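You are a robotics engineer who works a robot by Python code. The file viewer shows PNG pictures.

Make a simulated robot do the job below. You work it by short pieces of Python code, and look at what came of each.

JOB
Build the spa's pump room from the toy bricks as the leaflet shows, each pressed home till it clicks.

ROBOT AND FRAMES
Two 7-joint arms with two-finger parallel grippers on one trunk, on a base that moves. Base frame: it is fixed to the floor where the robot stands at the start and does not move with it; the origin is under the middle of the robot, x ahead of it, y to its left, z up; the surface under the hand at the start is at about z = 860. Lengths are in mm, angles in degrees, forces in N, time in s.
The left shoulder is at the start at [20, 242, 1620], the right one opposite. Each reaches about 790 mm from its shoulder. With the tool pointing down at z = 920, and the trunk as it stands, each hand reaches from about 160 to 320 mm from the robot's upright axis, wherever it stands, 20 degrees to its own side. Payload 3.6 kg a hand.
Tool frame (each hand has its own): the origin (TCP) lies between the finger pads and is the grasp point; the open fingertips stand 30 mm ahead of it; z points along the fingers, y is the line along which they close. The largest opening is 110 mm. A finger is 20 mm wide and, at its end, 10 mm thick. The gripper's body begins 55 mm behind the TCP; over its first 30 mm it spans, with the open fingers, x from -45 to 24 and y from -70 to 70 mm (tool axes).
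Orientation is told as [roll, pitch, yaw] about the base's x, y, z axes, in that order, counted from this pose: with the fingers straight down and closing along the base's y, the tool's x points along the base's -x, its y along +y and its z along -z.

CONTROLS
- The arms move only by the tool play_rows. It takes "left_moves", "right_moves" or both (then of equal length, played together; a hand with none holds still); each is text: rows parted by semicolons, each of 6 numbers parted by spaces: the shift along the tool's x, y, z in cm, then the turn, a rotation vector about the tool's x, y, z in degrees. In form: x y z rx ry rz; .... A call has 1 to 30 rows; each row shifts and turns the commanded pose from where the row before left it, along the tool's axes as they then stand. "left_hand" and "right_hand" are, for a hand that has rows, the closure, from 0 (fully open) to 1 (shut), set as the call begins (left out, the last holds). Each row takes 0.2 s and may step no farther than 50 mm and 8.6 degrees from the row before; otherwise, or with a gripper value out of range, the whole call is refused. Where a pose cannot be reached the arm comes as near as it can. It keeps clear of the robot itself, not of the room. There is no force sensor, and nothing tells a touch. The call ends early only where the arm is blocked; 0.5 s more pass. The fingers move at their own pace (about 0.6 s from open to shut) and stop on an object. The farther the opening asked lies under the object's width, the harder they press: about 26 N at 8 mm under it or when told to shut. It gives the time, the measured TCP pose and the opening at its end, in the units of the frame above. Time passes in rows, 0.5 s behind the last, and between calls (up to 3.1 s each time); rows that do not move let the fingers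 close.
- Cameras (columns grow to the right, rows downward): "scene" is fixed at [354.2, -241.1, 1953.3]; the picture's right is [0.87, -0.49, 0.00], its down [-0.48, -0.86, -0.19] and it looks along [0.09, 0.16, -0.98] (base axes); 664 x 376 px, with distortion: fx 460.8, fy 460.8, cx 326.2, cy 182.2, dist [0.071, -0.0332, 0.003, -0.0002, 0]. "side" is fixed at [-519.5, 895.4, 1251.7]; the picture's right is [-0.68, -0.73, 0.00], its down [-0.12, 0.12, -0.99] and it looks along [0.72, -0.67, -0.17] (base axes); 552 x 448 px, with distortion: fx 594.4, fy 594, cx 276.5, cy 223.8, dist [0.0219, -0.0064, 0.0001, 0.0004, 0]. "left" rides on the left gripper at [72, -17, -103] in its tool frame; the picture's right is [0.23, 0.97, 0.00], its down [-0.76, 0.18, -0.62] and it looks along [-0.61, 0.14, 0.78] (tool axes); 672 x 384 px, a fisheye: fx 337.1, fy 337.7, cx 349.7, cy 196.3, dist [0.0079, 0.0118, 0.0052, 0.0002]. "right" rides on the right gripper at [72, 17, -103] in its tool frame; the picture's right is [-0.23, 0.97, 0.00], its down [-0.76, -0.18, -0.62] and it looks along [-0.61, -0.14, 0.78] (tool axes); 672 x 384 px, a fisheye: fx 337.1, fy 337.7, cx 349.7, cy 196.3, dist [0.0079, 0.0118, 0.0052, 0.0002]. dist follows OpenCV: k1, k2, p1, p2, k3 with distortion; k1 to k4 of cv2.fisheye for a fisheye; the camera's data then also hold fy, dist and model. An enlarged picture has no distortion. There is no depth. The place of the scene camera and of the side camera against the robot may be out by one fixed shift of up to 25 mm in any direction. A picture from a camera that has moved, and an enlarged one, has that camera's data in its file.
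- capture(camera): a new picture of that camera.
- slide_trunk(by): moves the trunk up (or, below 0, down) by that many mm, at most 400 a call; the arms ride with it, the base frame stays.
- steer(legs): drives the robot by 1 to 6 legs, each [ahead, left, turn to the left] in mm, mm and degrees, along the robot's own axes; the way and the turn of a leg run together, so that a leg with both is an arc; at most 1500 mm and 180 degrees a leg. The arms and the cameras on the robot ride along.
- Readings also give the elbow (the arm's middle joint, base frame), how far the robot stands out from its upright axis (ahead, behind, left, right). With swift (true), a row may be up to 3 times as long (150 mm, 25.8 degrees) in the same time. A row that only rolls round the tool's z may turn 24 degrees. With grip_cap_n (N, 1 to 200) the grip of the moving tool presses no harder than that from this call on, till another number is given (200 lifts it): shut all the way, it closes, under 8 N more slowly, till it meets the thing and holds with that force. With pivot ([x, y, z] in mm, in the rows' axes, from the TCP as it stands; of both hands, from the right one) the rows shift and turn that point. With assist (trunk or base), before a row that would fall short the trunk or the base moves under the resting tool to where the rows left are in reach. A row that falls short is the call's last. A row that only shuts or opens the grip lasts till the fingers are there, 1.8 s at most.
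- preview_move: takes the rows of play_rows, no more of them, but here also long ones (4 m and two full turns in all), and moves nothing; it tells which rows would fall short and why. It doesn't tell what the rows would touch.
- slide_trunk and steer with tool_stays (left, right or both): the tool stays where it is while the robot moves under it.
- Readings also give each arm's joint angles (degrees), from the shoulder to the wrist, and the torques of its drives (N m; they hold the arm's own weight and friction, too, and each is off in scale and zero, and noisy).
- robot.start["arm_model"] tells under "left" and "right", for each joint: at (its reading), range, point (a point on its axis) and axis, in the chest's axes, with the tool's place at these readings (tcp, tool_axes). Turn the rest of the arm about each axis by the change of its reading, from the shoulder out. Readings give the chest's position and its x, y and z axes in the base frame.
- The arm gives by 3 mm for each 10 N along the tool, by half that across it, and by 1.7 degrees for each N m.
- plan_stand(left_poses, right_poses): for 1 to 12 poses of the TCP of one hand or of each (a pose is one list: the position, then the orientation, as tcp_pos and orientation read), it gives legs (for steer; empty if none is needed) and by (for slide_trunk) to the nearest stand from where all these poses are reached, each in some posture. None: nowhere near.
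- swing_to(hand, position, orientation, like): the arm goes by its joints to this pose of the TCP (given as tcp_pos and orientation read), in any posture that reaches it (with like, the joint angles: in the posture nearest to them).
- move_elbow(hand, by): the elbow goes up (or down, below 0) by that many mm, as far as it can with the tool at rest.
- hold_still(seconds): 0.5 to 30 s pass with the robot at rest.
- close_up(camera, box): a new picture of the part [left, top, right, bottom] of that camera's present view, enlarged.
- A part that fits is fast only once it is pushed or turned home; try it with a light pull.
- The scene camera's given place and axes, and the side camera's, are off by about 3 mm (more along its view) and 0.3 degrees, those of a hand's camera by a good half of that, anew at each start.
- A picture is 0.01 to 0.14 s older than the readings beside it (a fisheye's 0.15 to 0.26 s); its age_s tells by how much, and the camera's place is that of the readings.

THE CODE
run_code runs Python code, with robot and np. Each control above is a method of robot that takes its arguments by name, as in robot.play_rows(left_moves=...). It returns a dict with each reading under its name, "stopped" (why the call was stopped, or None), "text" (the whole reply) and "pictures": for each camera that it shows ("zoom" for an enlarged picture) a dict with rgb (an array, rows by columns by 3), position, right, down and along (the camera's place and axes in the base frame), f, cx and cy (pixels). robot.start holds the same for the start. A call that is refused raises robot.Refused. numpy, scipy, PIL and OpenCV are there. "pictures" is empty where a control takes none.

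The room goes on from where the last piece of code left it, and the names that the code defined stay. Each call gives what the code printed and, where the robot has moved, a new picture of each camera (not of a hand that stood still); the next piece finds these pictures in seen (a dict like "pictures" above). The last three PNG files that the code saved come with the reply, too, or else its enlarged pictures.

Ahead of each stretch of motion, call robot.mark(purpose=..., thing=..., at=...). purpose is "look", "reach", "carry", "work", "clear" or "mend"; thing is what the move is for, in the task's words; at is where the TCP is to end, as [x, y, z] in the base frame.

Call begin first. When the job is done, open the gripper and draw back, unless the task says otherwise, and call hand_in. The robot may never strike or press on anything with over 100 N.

Request:
begin()

```text
The code runs in /workdir/runs/start0.
clock: 0.0
left_tcp_pos: [316.6, 438.1, 1175.3]
left_orientation: [0.0, 0.1, 0.0]
left_width: 109.8
left_joint angles: [-1.5, 20.7, 17.7, 98.3, 66.8, -128.6, 32.5]
left_joint torques: [6.55, 8.87, 2.25, 7.5, 0.2, 0.0, 0.11]
left_elbow: [39.7, 360.8, 1331.1]
right_tcp_pos: [334.1, -240.6, 1154.9]
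right_orientation: [-0.1, 0.0, 0.0]
right_width: 110.1
right_joint angles: [0.1, 9.0, -8.0, 103.6, 54.9, -128.1, 55.8]
right_joint torques: [7.35, 0.38, 1.27, 6.19, -0.02, -0.02, -0.02]
right_elbow: [50.6, -288.1, 1311.1]
trunk travel left (down, up): [-733.0, 30.0]
robot x, y, heading: [-1.0, 2.5, 0.3]
stands out: [392.0, 270.0, 508.0, 343.0]
chest position: [0.5, -0.8, 1620.8]
chest axes: [[1.0, 0.0, -0.0004], [0.0, 1.0, -0.0001], [0.0004, 0.0001, 1.0]]
at 0 s; pictures: scene, right, left, side
```

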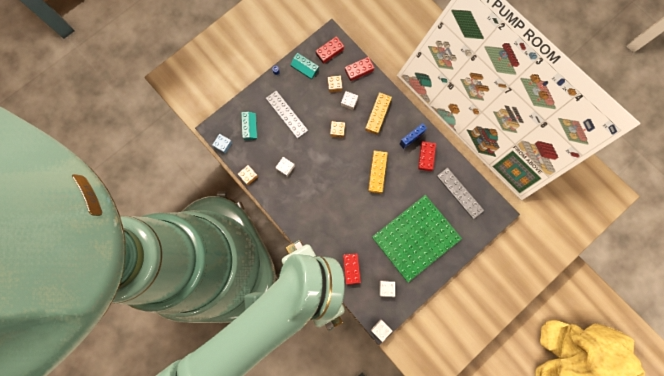

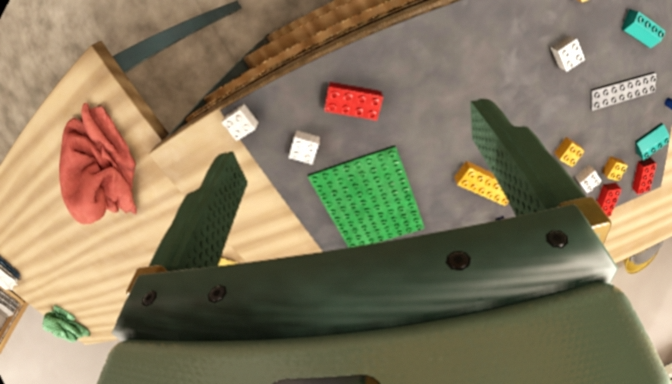

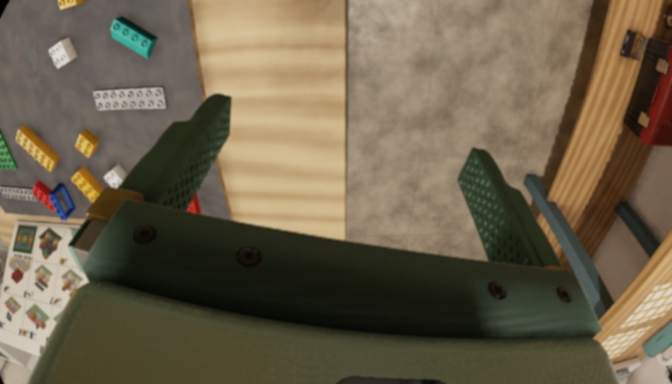

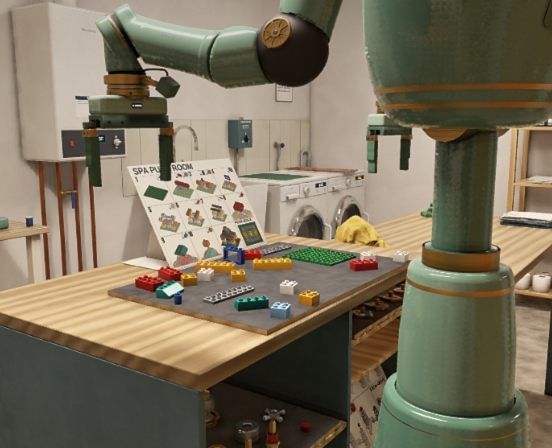

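```python
print(robot.start.keys())
for k,v in robot.start['pictures'].items():
    print(k,{a:b for a,b in v.items() if a!='rgb'})
r=robot.close_up(camera='scene',box=[390,0,650,200])
print(r['text'])
print({a:b for a,b in r['pictures']['zoom'].items() if a!='rgb'}, r['pictures']['zoom']['rgb'].shape)
r=robot.close_up(camera='side',box=[115,150,275,275])
```

```text
dict_keys(['stopped', 'text', 'clock', 'left_tcp_pos', 'left_orientation', 'left_width', 'left_joint angles', 'left_joint torques', 'left_elbow', 'right_tcp_pos', 'right_orientation', 'right_width', 'right_joint angles', 'right_joint torques', 'right_elbow', 'trunk travel left (down, up)', 'robot x, y, heading', 'stands out', 'chest position', 'chest axes', 'pictures', 'arm_model'])
scene {'position': array([ 354.2, -241.1, 1953.3]), 'right': array([ 0.8729, -0.4879,  0.    ]), 'down': array([-0.4794, -0.8577, -0.1858]), 'along': array([ 0.0907,  0.1622, -0.9826]), 'f': 460.8, 'cx': 326.2, 'cy': 182.2, 'fy': 460.8, 'dist': array([ 0.071 , -0.0332,  0.003 , -0.0002,  0.    ]), 'model': 'radial', 'age_s': 0.05}
right {'position': array([ 261. , -223. , 1259.4]), 'right': array([ 0.2271,  0.9738, -0.0018]), 'down': array([ 0.7611, -0.1763,  0.6243]), 'along': array([ 0.6076, -0.143 , -0.7812]), 'f': 337.1, 'cx': 349.7, 'cy': 196.3, 'fy': 337.7, 'dist': array([0.0079, 0.0118, 0.0052, 0.0002]), 'model': 'fisheye', 'age_s': 0.235}
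left {'position': array([ 243.8,  420.3, 1278.5]), 'right': array([-2.267e-01,  9.740e-01, -1.000e-04]), 'down': array([0.7628, 0.1776, 0.6217]), 'along': array([ 0.6056,  0.1408, -0.7832]), 'f': 337.1, 'cx': 349.7, 'cy': 196.3, 'fy': 337.7, 'dist': array([0.0079, 0.0118, 0.0052, 0.0002]), 'model': 'fisheye', 'age_s': 0.224}
side {'position': array([-519.5,  895.4, 1251.7]), 'right': array([-0.6804, -0.7328,  0.    ]), 'down': array([-0.1244,  0.1155, -0.9855]), 'along': array([ 0.7222, -0.6705, -0.1698]), 'f': 594.4, 'cx': 276.5, 'cy': 223.8, 'fy': 594.0, 'dist': array([ 0.0219, -0.0064,  0.0001,  0.0004,  0.    ]), 'model': 'radial', 'age_s': 0.05}
1.90 times; it has an f, cx and cy of its own
{'position': array([ 354.2, -241.1, 1953.3]), 'right': array([ 0.8729, -0.4879,  0.    ]), 'down': array([-0.4794, -0.8577, -0.1858]), 'along': array([ 0.0907,  0.1622, -0.9826]), 'f': 873.8, 'cx': 20.6, 'cy': 342.9, 'age_s': 0.05} (377, 664, 3)
at 0 s; pictures: 002_zoom.png, 003_zoom.png
```

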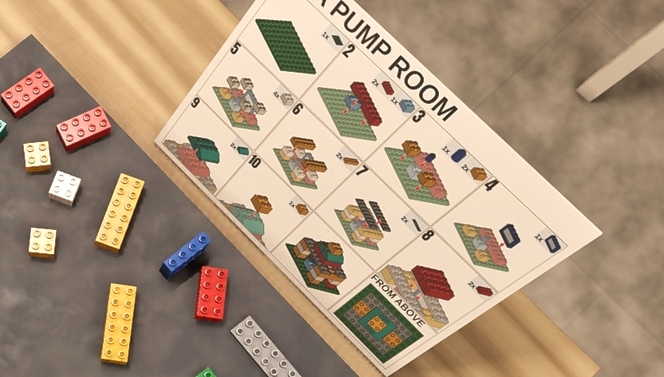

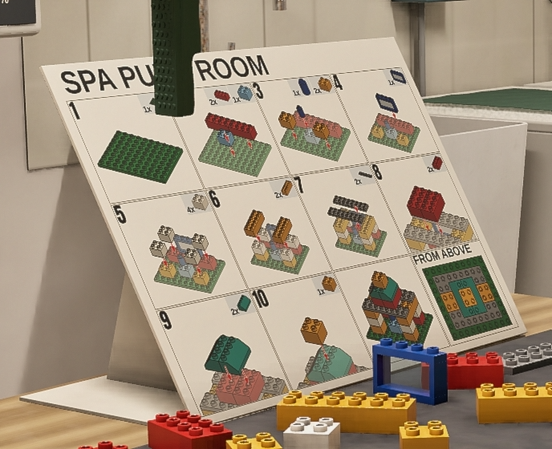

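```python
import cv2
from PIL import Image
def zoom(cam,box):
    r=robot.close_up(camera=cam,box=[float(b) for b in box])
    return r['pictures']['zoom']
def ray(p,u,v):
    if 'dist' in p and p.get('dist') is not None:
        K=np.array([[p['f'],0,p['cx']],[0,p.get('fy',p['f']),p['cy']],[0,0,1]])
        pt=np.array([[[u,v]]],float)
        if p['model']=='fisheye':
            x,y=cv2.fisheye.undistortPoints(pt,K,np.array(p['dist'],float))[0,0]
        else:
            x,y=cv2.undistortPoints(pt,K,np.array(p['dist'],float))[0,0]
    else:
        x=(u-p['cx'])/p['f']; y=(v-p['cy'])/p.get('fy',p['f'])
    d=p['right']*x+p['down']*y+p['along']
    return np.array(p['position'],float),d/np.linalg.norm(d)
def proj(p,P):
    P=np.atleast_2d(np.array(P,float))
    R=np.array([p['right'],p['down'],p['along']])
    c=(P-p['position'])@R.T
    if 'dist' in p and p.get('dist') is not None:
        K=np.array([[p['f'],0,p['cx']],[0,p.get('fy',p['f']),p['cy']],[0,0,1]])
        if p['model']=='fisheye':
            r=np.hypot(c[:,0],c[:,1]); th=np.arctan2(r,c[:,2]); k=p['dist']
            td=th*(1+k[0]*th**2+k[1]*th**4+k[2]*th**6+k[3]*th**8)
            s=td/np.maximum(r,1e-9)
            return np.stack([K[0,0]*c[:,0]*s+K[0,2],K[1,1]*c[:,1]*s+K[1,2]],1)
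        else:
            x=c[:,0]/c[:,2];y=c[:,1]/c[:,2];k1,k2,p1,p2,k3=p['dist']
            r2=x*x+y*y;f=1+k1*r2+k2*r2**2+k3*r2**3
            xd=x*f+2*p1*x*y+p2*(r2+2*x*x);yd=y*f+p1*(r2+2*y*y)+2*p2*x*y
            return np.stack([K[0,0]*xd+K[0,2],K[1,1]*yd+K[1,2]],1)
    return np.stack([p['f']*c[:,0]/c[:,2]+p['cx'],p.get('fy',p['f'])*c[:,1]/c[:,2]+p['cy']],1)
def onz(p,u,v,z):
    o,d=ray(p,u,v); return o+d*(z-o[2])/d[2]
def tri(obs):
    A=np.zeros((3,3));b=np.zeros(3)
    for p,u,v in obs:
        o,d=ray(p,u,v);M=np.eye(3)-np.outer(d,d);A+=M;b+=M@o
    X=np.linalg.solve(A,b)
    return X,[float(np.linalg.norm(np.cross(X-ray(p,u,v)[0],ray(p,u,v)[1]))) for p,u,v in obs]
def save(name,img,s=1):
    im=Image.fromarray(np.ascontiguousarray(img).astype(np.uint8))
    if s!=1: im=im.resize((int(im.width*s),int(im.height*s)),Image.LANCZOS)
    im.save(name)
z1=zoom('side',[125,170,217,245]); 
z2=zoom('side',[180,160,272,235]); 
z3=zoom('side',[150,205,242,280]); 
print(z1['rgb'].shape,z1['f'])
save('a.png',z1['rgb'],2);save('b.png',z2['rgb'],2);save('c.png',z3['rgb'],2)
```

```text
(449, 552, 3) 3558.4
at 0 s; pictures: a.png, b.png, c.png
```

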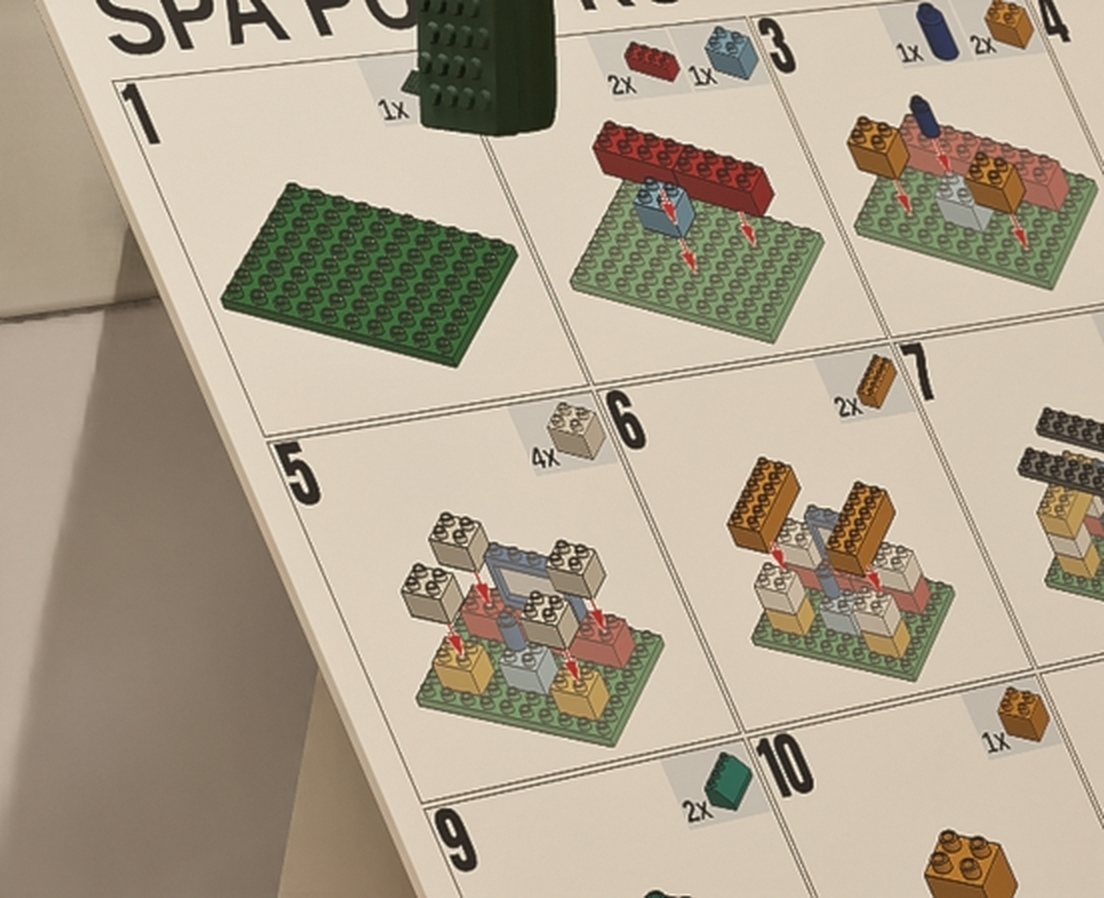

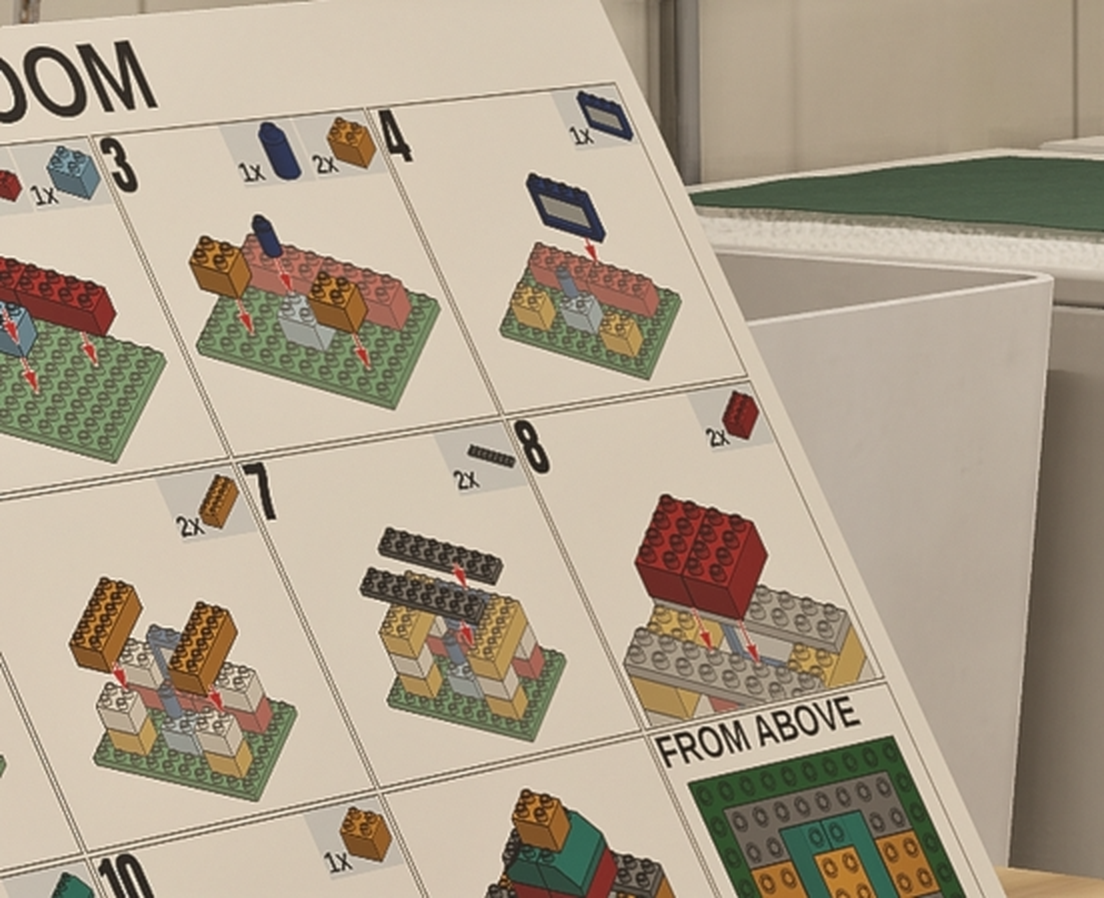

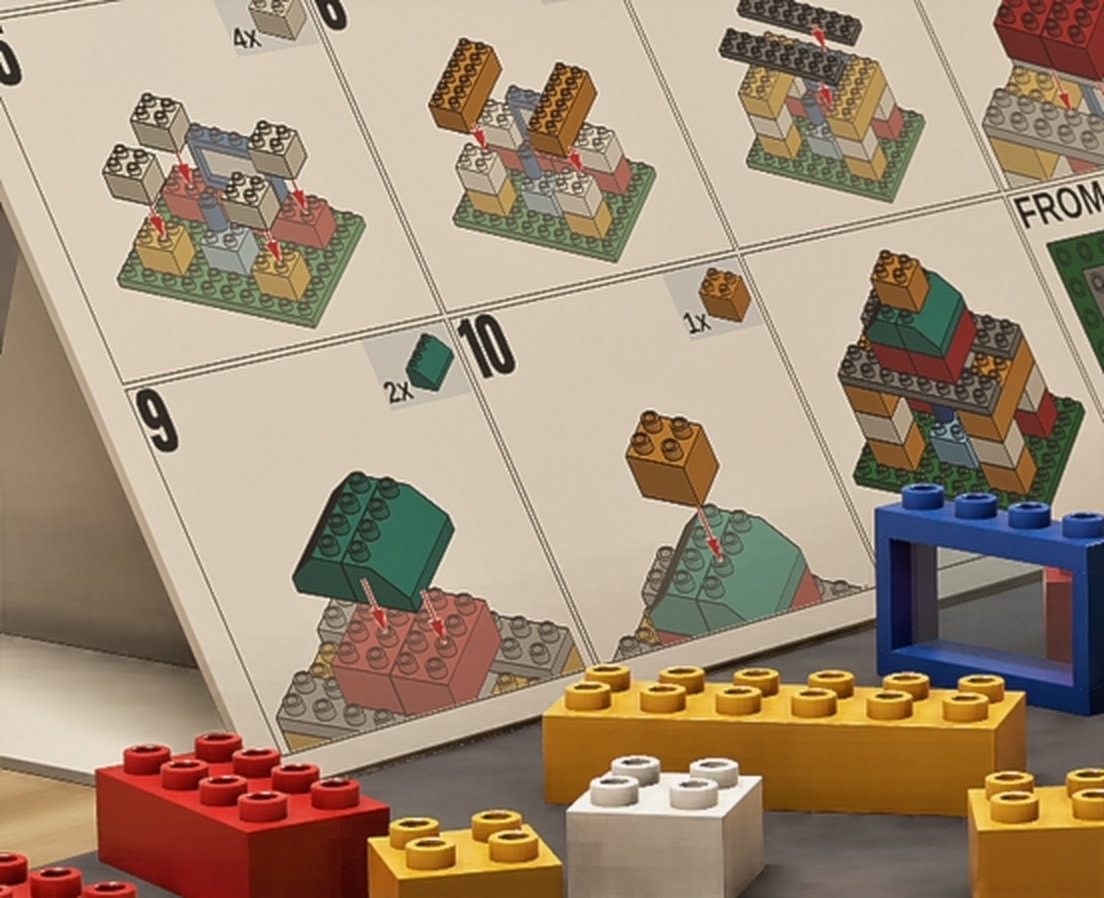

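```python
zs=zoom('scene',[390,0,650,200]); zd=zoom('side',[115,150,275,275])
TR,e1=tri([(zs,602,234),(zd,393,37)])
BR,e2=tri([(zs,385,375),(zd,526,333)])
BL,e3=tri([(zs,156,143),(zd,187,423)])
print(TR,BR,BL,e1,e2,e3)
print(np.linalg.norm(TR-BR),np.linalg.norm(BL-BR))
def mosaic(cam,origin,eu,ev,W,H,ppm):
    # rectified view of a plane; origin at top-left, eu right, ev down; W,H in mm
    base=robot.start['pictures'][cam]
    w,h=base['rgb'].shape[1],base['rgb'].shape[0]
    us,vs=np.meshgrid(np.arange(int(W*ppm))/ppm,np.arange(int(H*ppm))/ppm)
    P=origin+us[...,None]*eu+vs[...,None]*ev
    P=P.reshape(-1,3)
    uv=proj(base,P)
    lo=np.maximum(uv.min(0),0);hi=np.minimum(uv.max(0),[w,h])
    bw,bh=w/6,h/6
    out=np.zeros((len(P),3),np.float32);best=np.full(len(P),-1e9)
    nx=max(1,int(np.ceil((hi[0]-lo[0])/(bw*0.8))));ny=max(1,int(np.ceil((hi[1]-lo[1])/(bh*0.8))))
    for i in range(nx):
        for j in range(ny):
            cx=lo[0]+(hi[0]-lo[0])*(i+.5)/nx;cy=lo[1]+(hi[1]-lo[1])*(j+.5)/ny
            x0=np.clip(cx-bw/2,0,w-bw);y0=np.clip(cy-bh/2,0,h-bh)
            z=zoom(cam,[x0,y0,x0+bw,y0+bh])
            q=proj(z,P);hh,ww=z['rgb'].shape[:2]
            m=np.minimum(np.minimum(q[:,0],ww-1-q[:,0]),np.minimum(q[:,1],hh-1-q[:,1]))
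            sel=(m>best)&(m>0)
            s=cv2.remap(z['rgb'],q[:,0].reshape(us.shape).astype(np.float32),q[:,1].reshape(us.shape).astype(np.float32),cv2.INTER_CUBIC).reshape(-1,3)
            out[sel]=s[sel];best[sel]=m[sel]
    return out.reshape(us.shape+(3,)).astype(np.uint8)
eu=(BR-BL);W=np.linalg.norm(eu);eu/=W
ev=(BR-TR);H=np.linalg.norm(ev);ev/=H
TL=BL-ev*H
Ls=mosaic('scene',TL,eu,ev,W,H,5);Ld=mosaic('side',TL,eu,ev,W,H,5)
save('a.png',Ls);save('b.png',Ld)
```

```text
[ 977.45506799 -288.17957883 1135.95621817] [ 830.77476925 -320.19566045  875.1207154 ] [743.3564807   88.21125645 875.75930706] [0.3464131558231071, 0.34641315582311705] [0.31542586651511717, 0.3154258665148749] [6.183848527399604, 6.183848527399695]
300.95730433065967 417.65844268982084
at 0 s; pictures: none, as the robot has not moved
```

View /workdir/runs/start0/a.png

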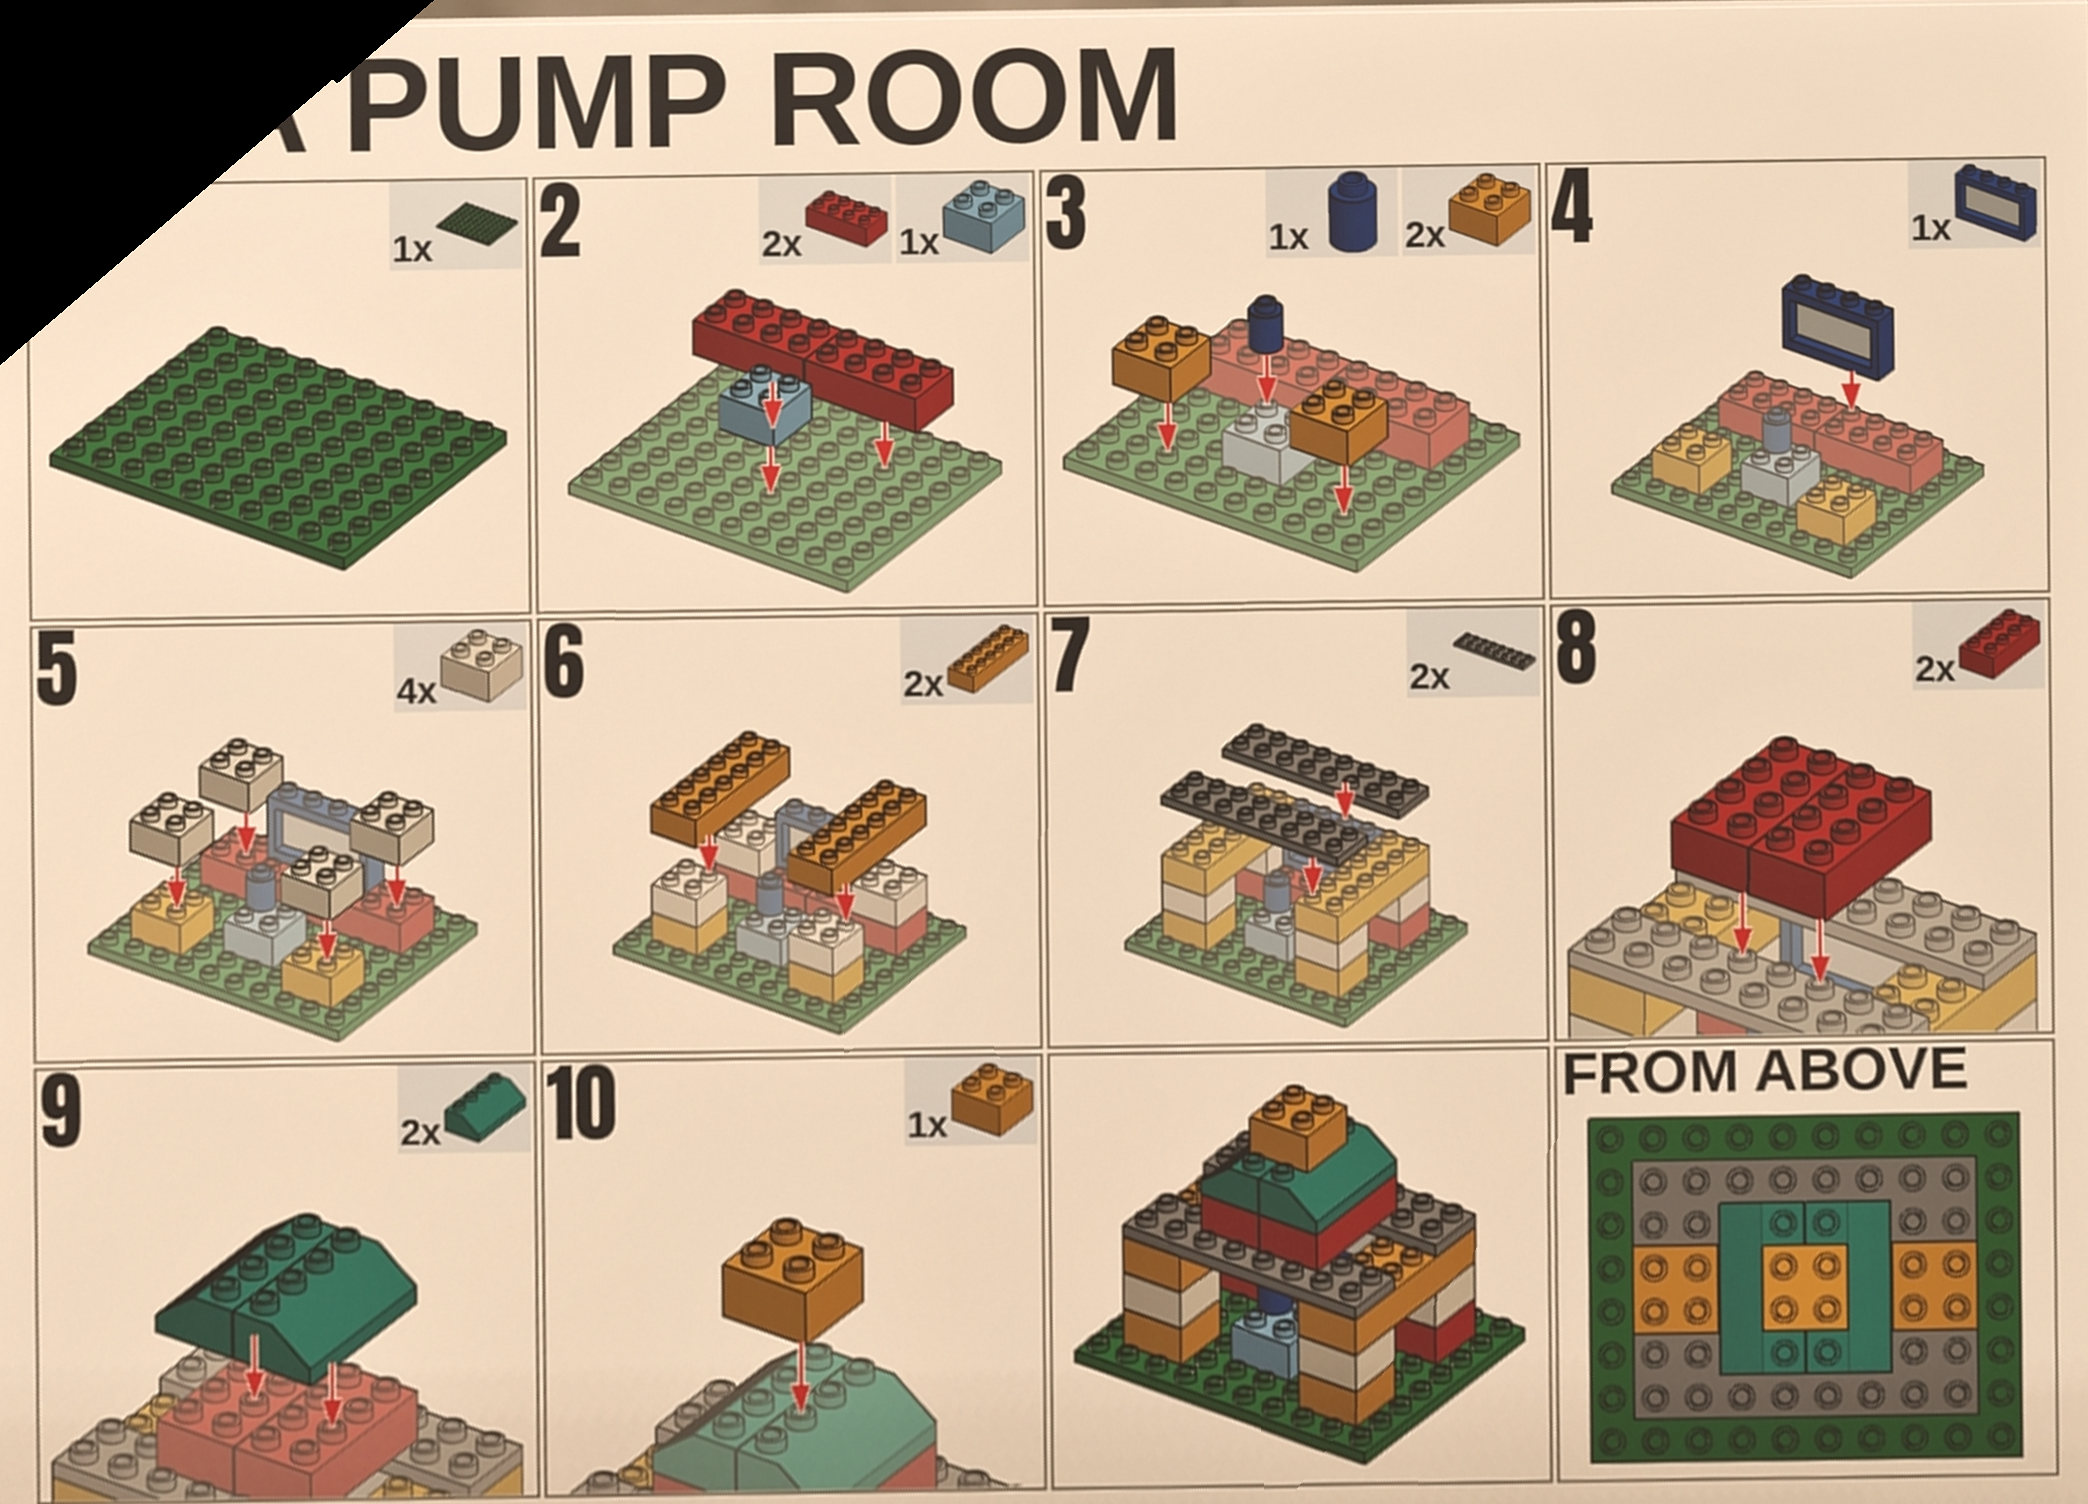

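View /workdir/runs/start0/b.png

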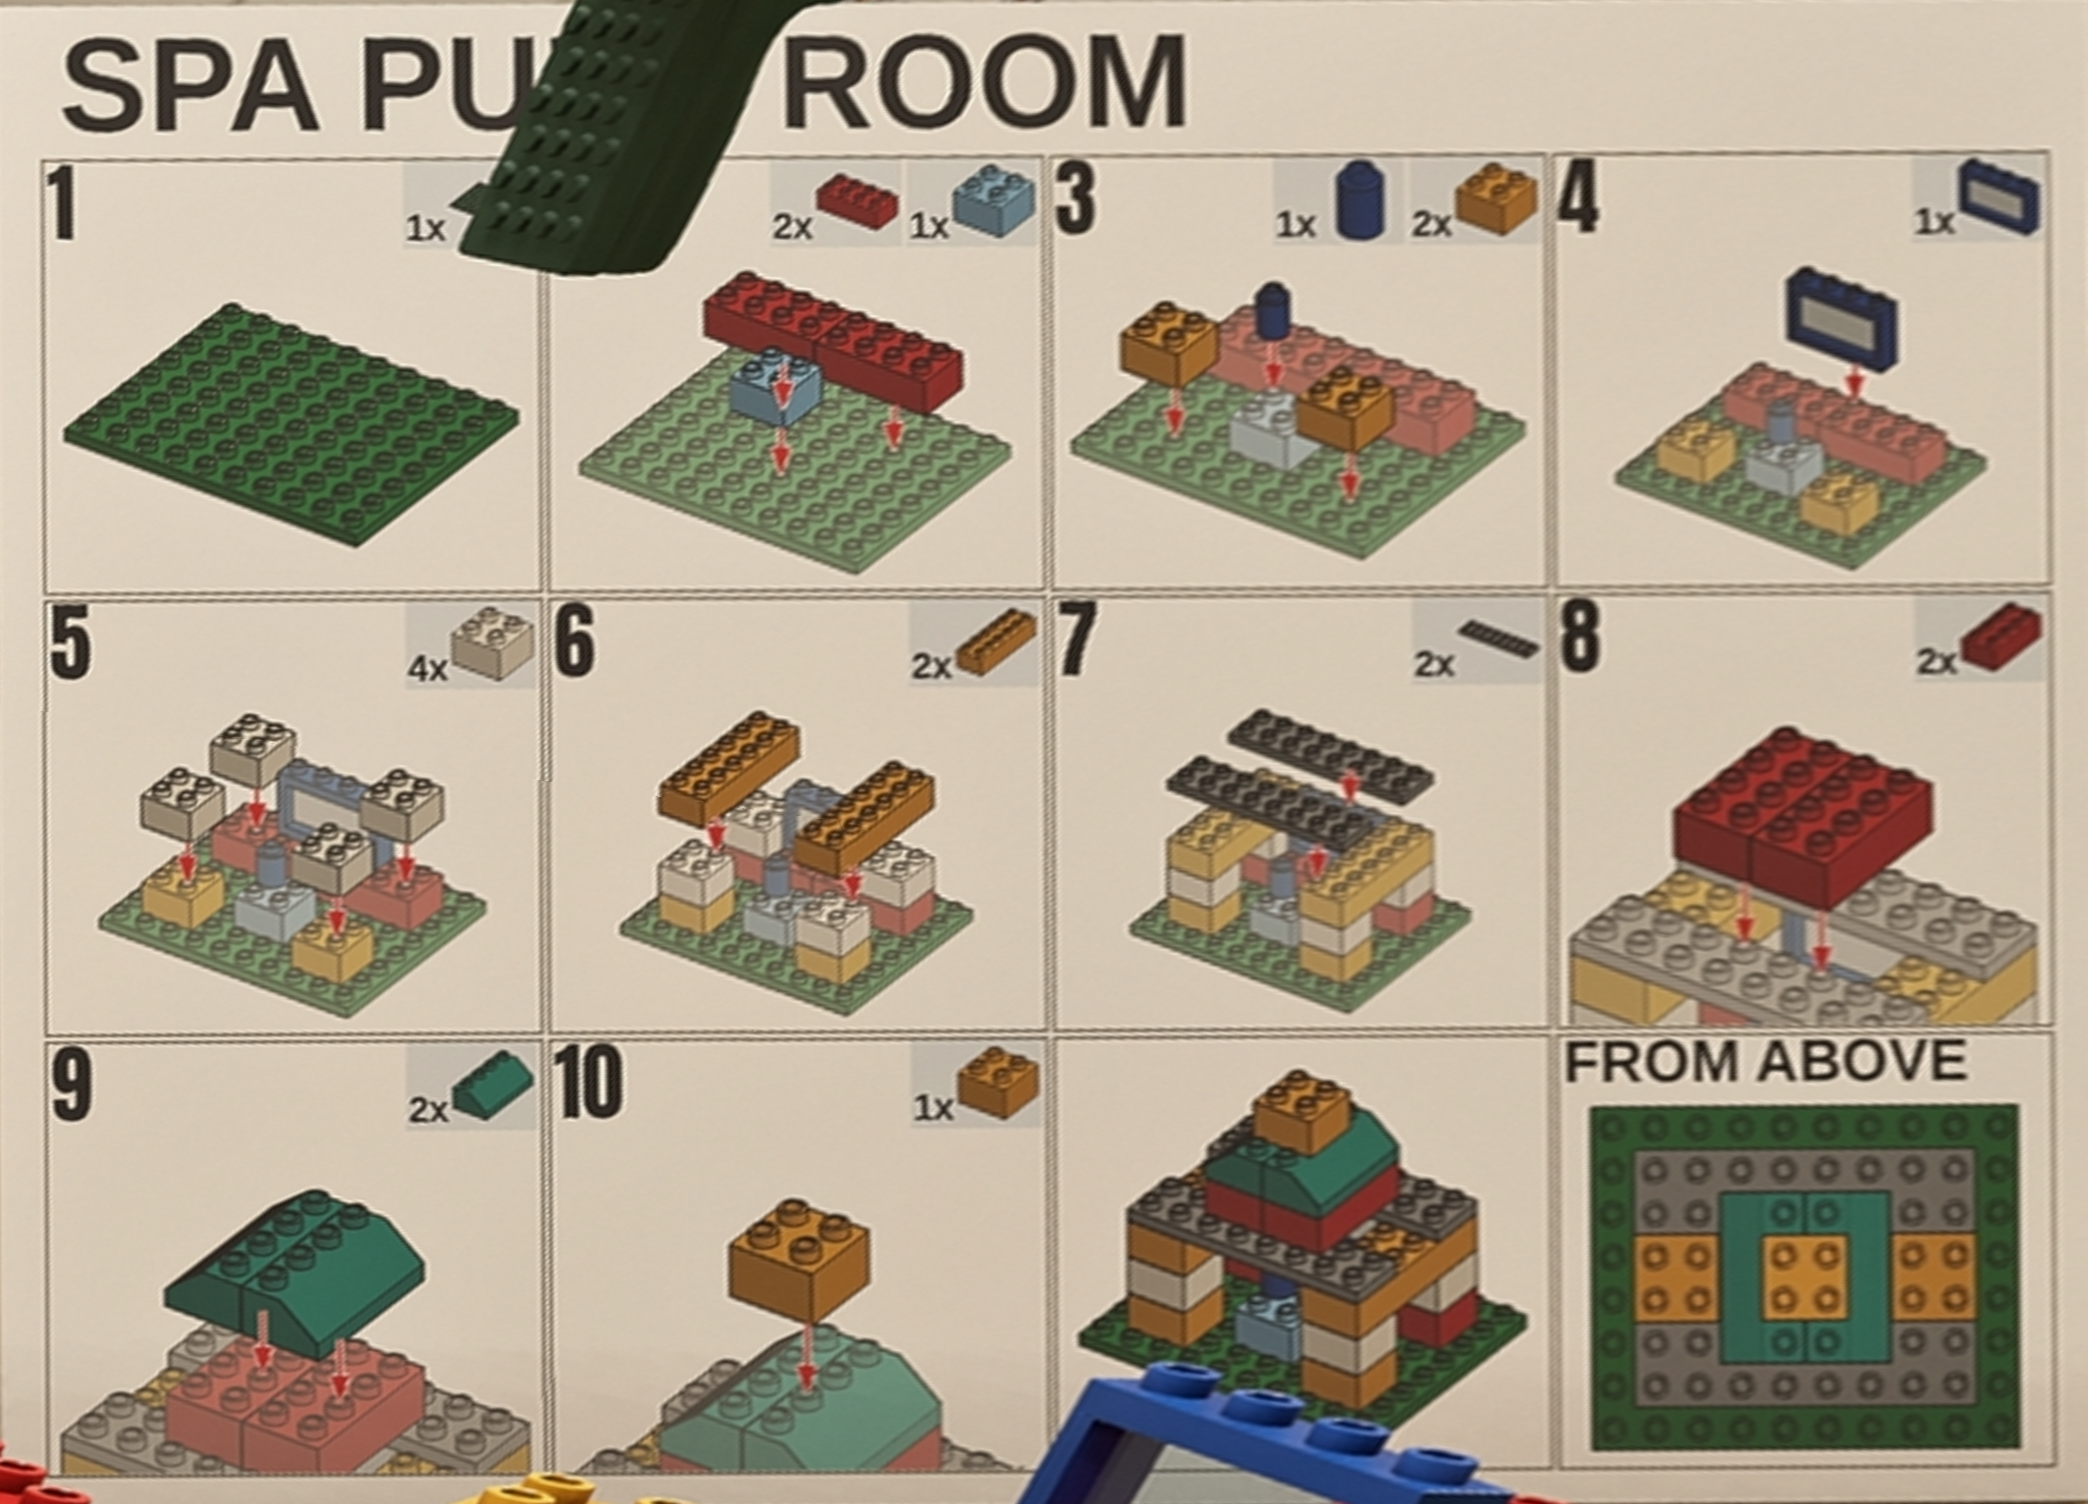

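```python
save('a.png',Ls[260:600,1050:1540],3);save('b.png',Ls[260:600,1590:2010],3.4);save('c.png',Ls[720:1050,70:500],3.4)
```

```text
at 0 s; pictures: a.png, b.png, c.png
```

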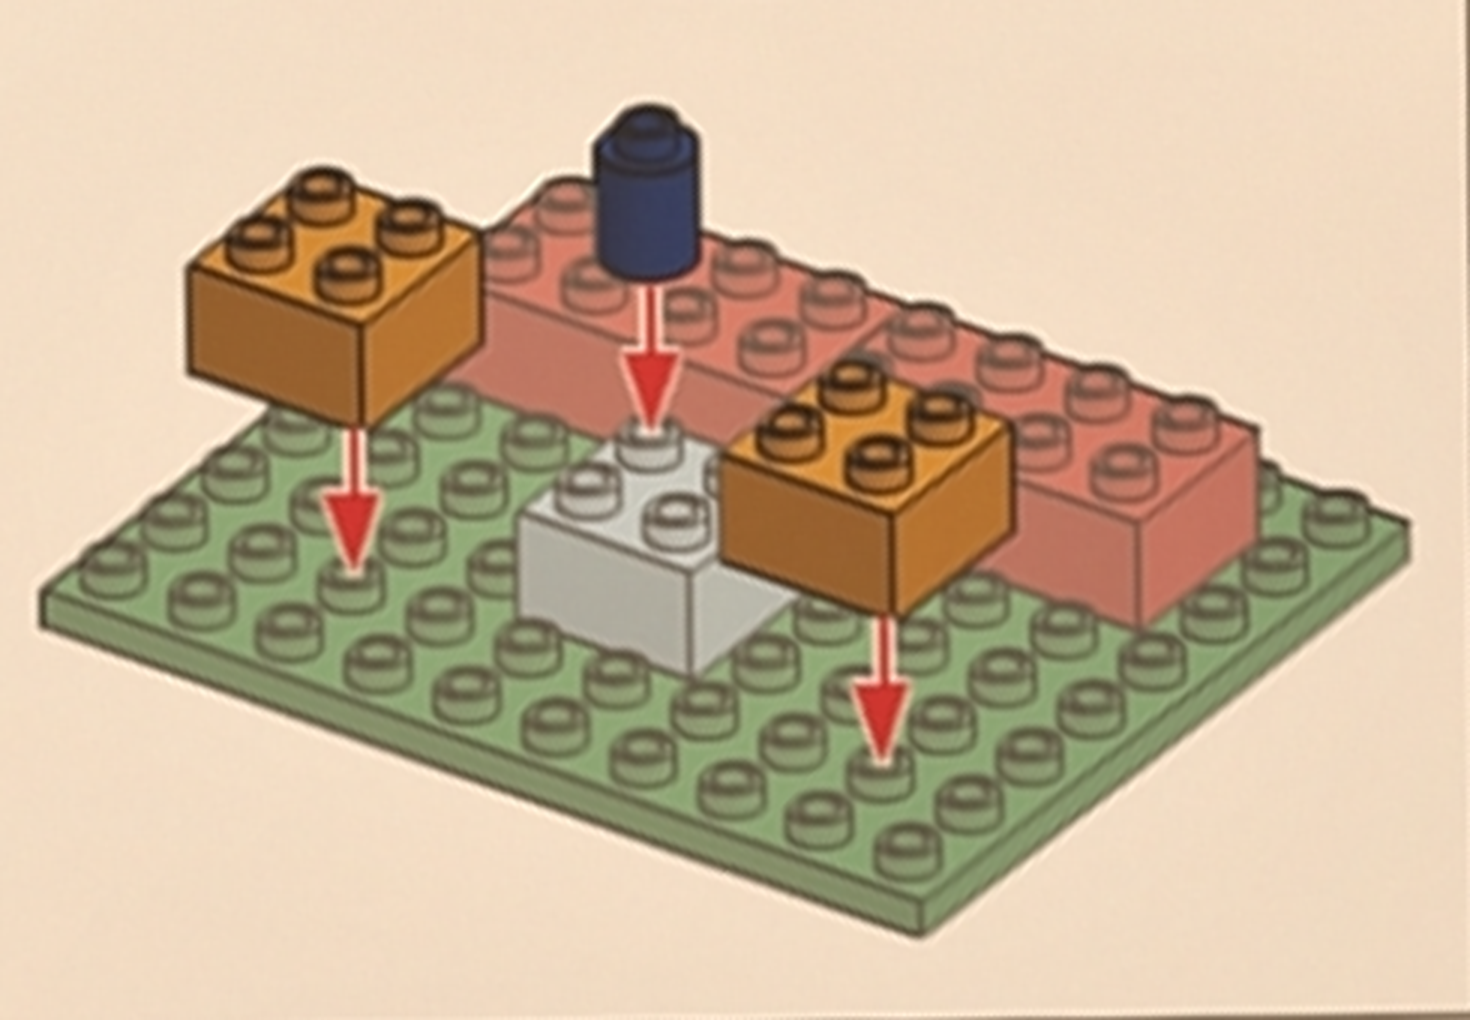

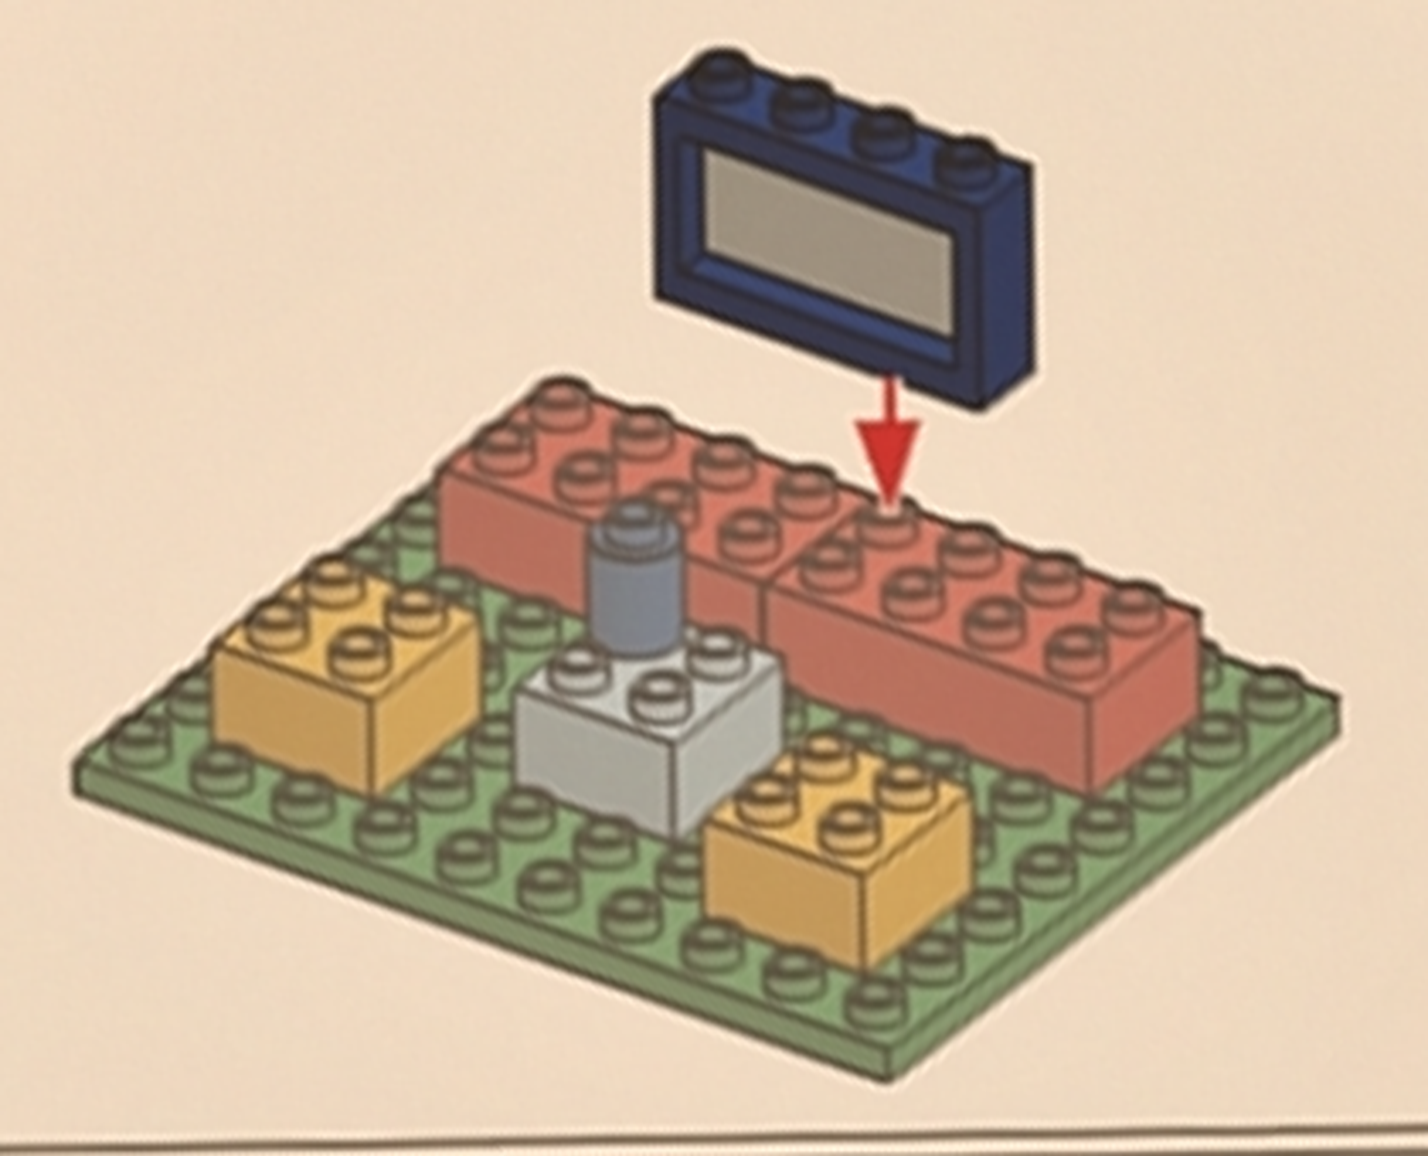

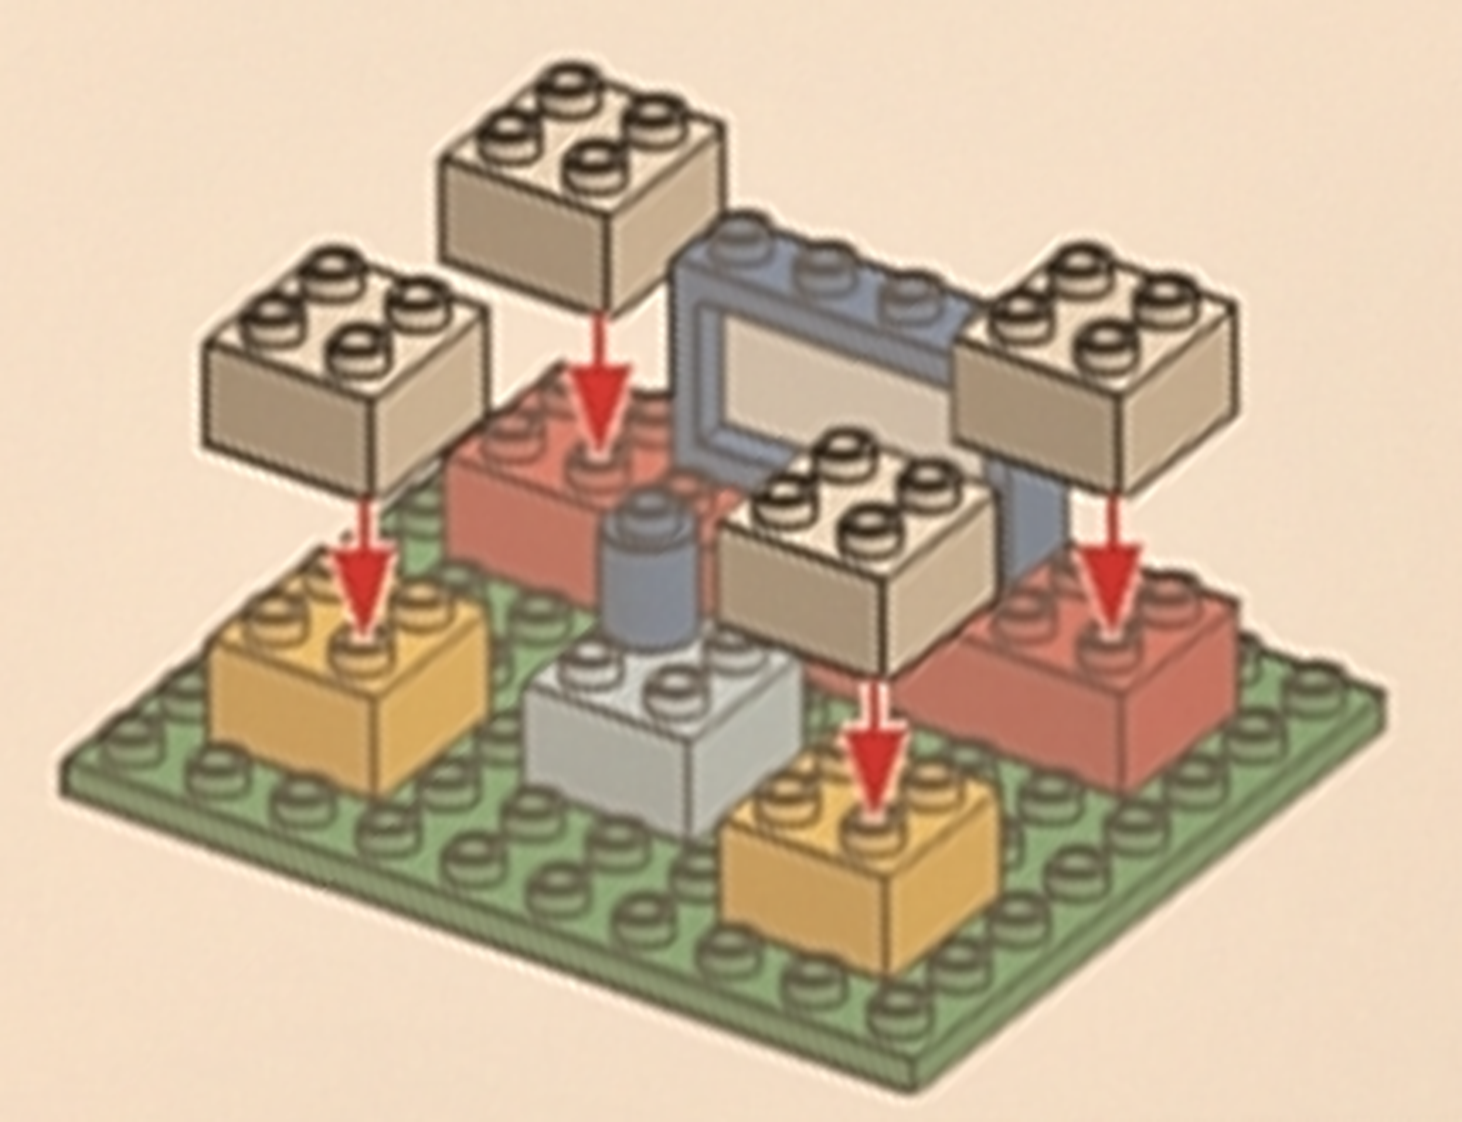

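```python
sc=robot.start['pictures']['scene']; sd=robot.start['pictures']['side']
for n,(a,b) in dict(nearleft=((196,127),(268,330)),farleft=((332,19),(109,290))).items():
    print(n,tri([(sc,*a),(sd,*b)]))
# top view: image right = -y, image down = -x
def topview(z,x1,y1,W,H,ppm,cam='scene'):
    return mosaic(cam,np.array([x1,y1,z]),np.array([0,-1.,0]),np.array([-1.,0,0]),W,H,ppm)
T=topview(895,760,320,800,540,2.4)
save('a.png',T)
```

```text
nearleft (array([244.98964603, 207.49867763, 879.49151168]), [0.6383758489244981, 0.6383758489243065])
farleft (array([671.59352297, 296.29015235, 880.80019513]), [1.523505409389639, 1.523505409389644])
at 0 s; pictures: a.png
```

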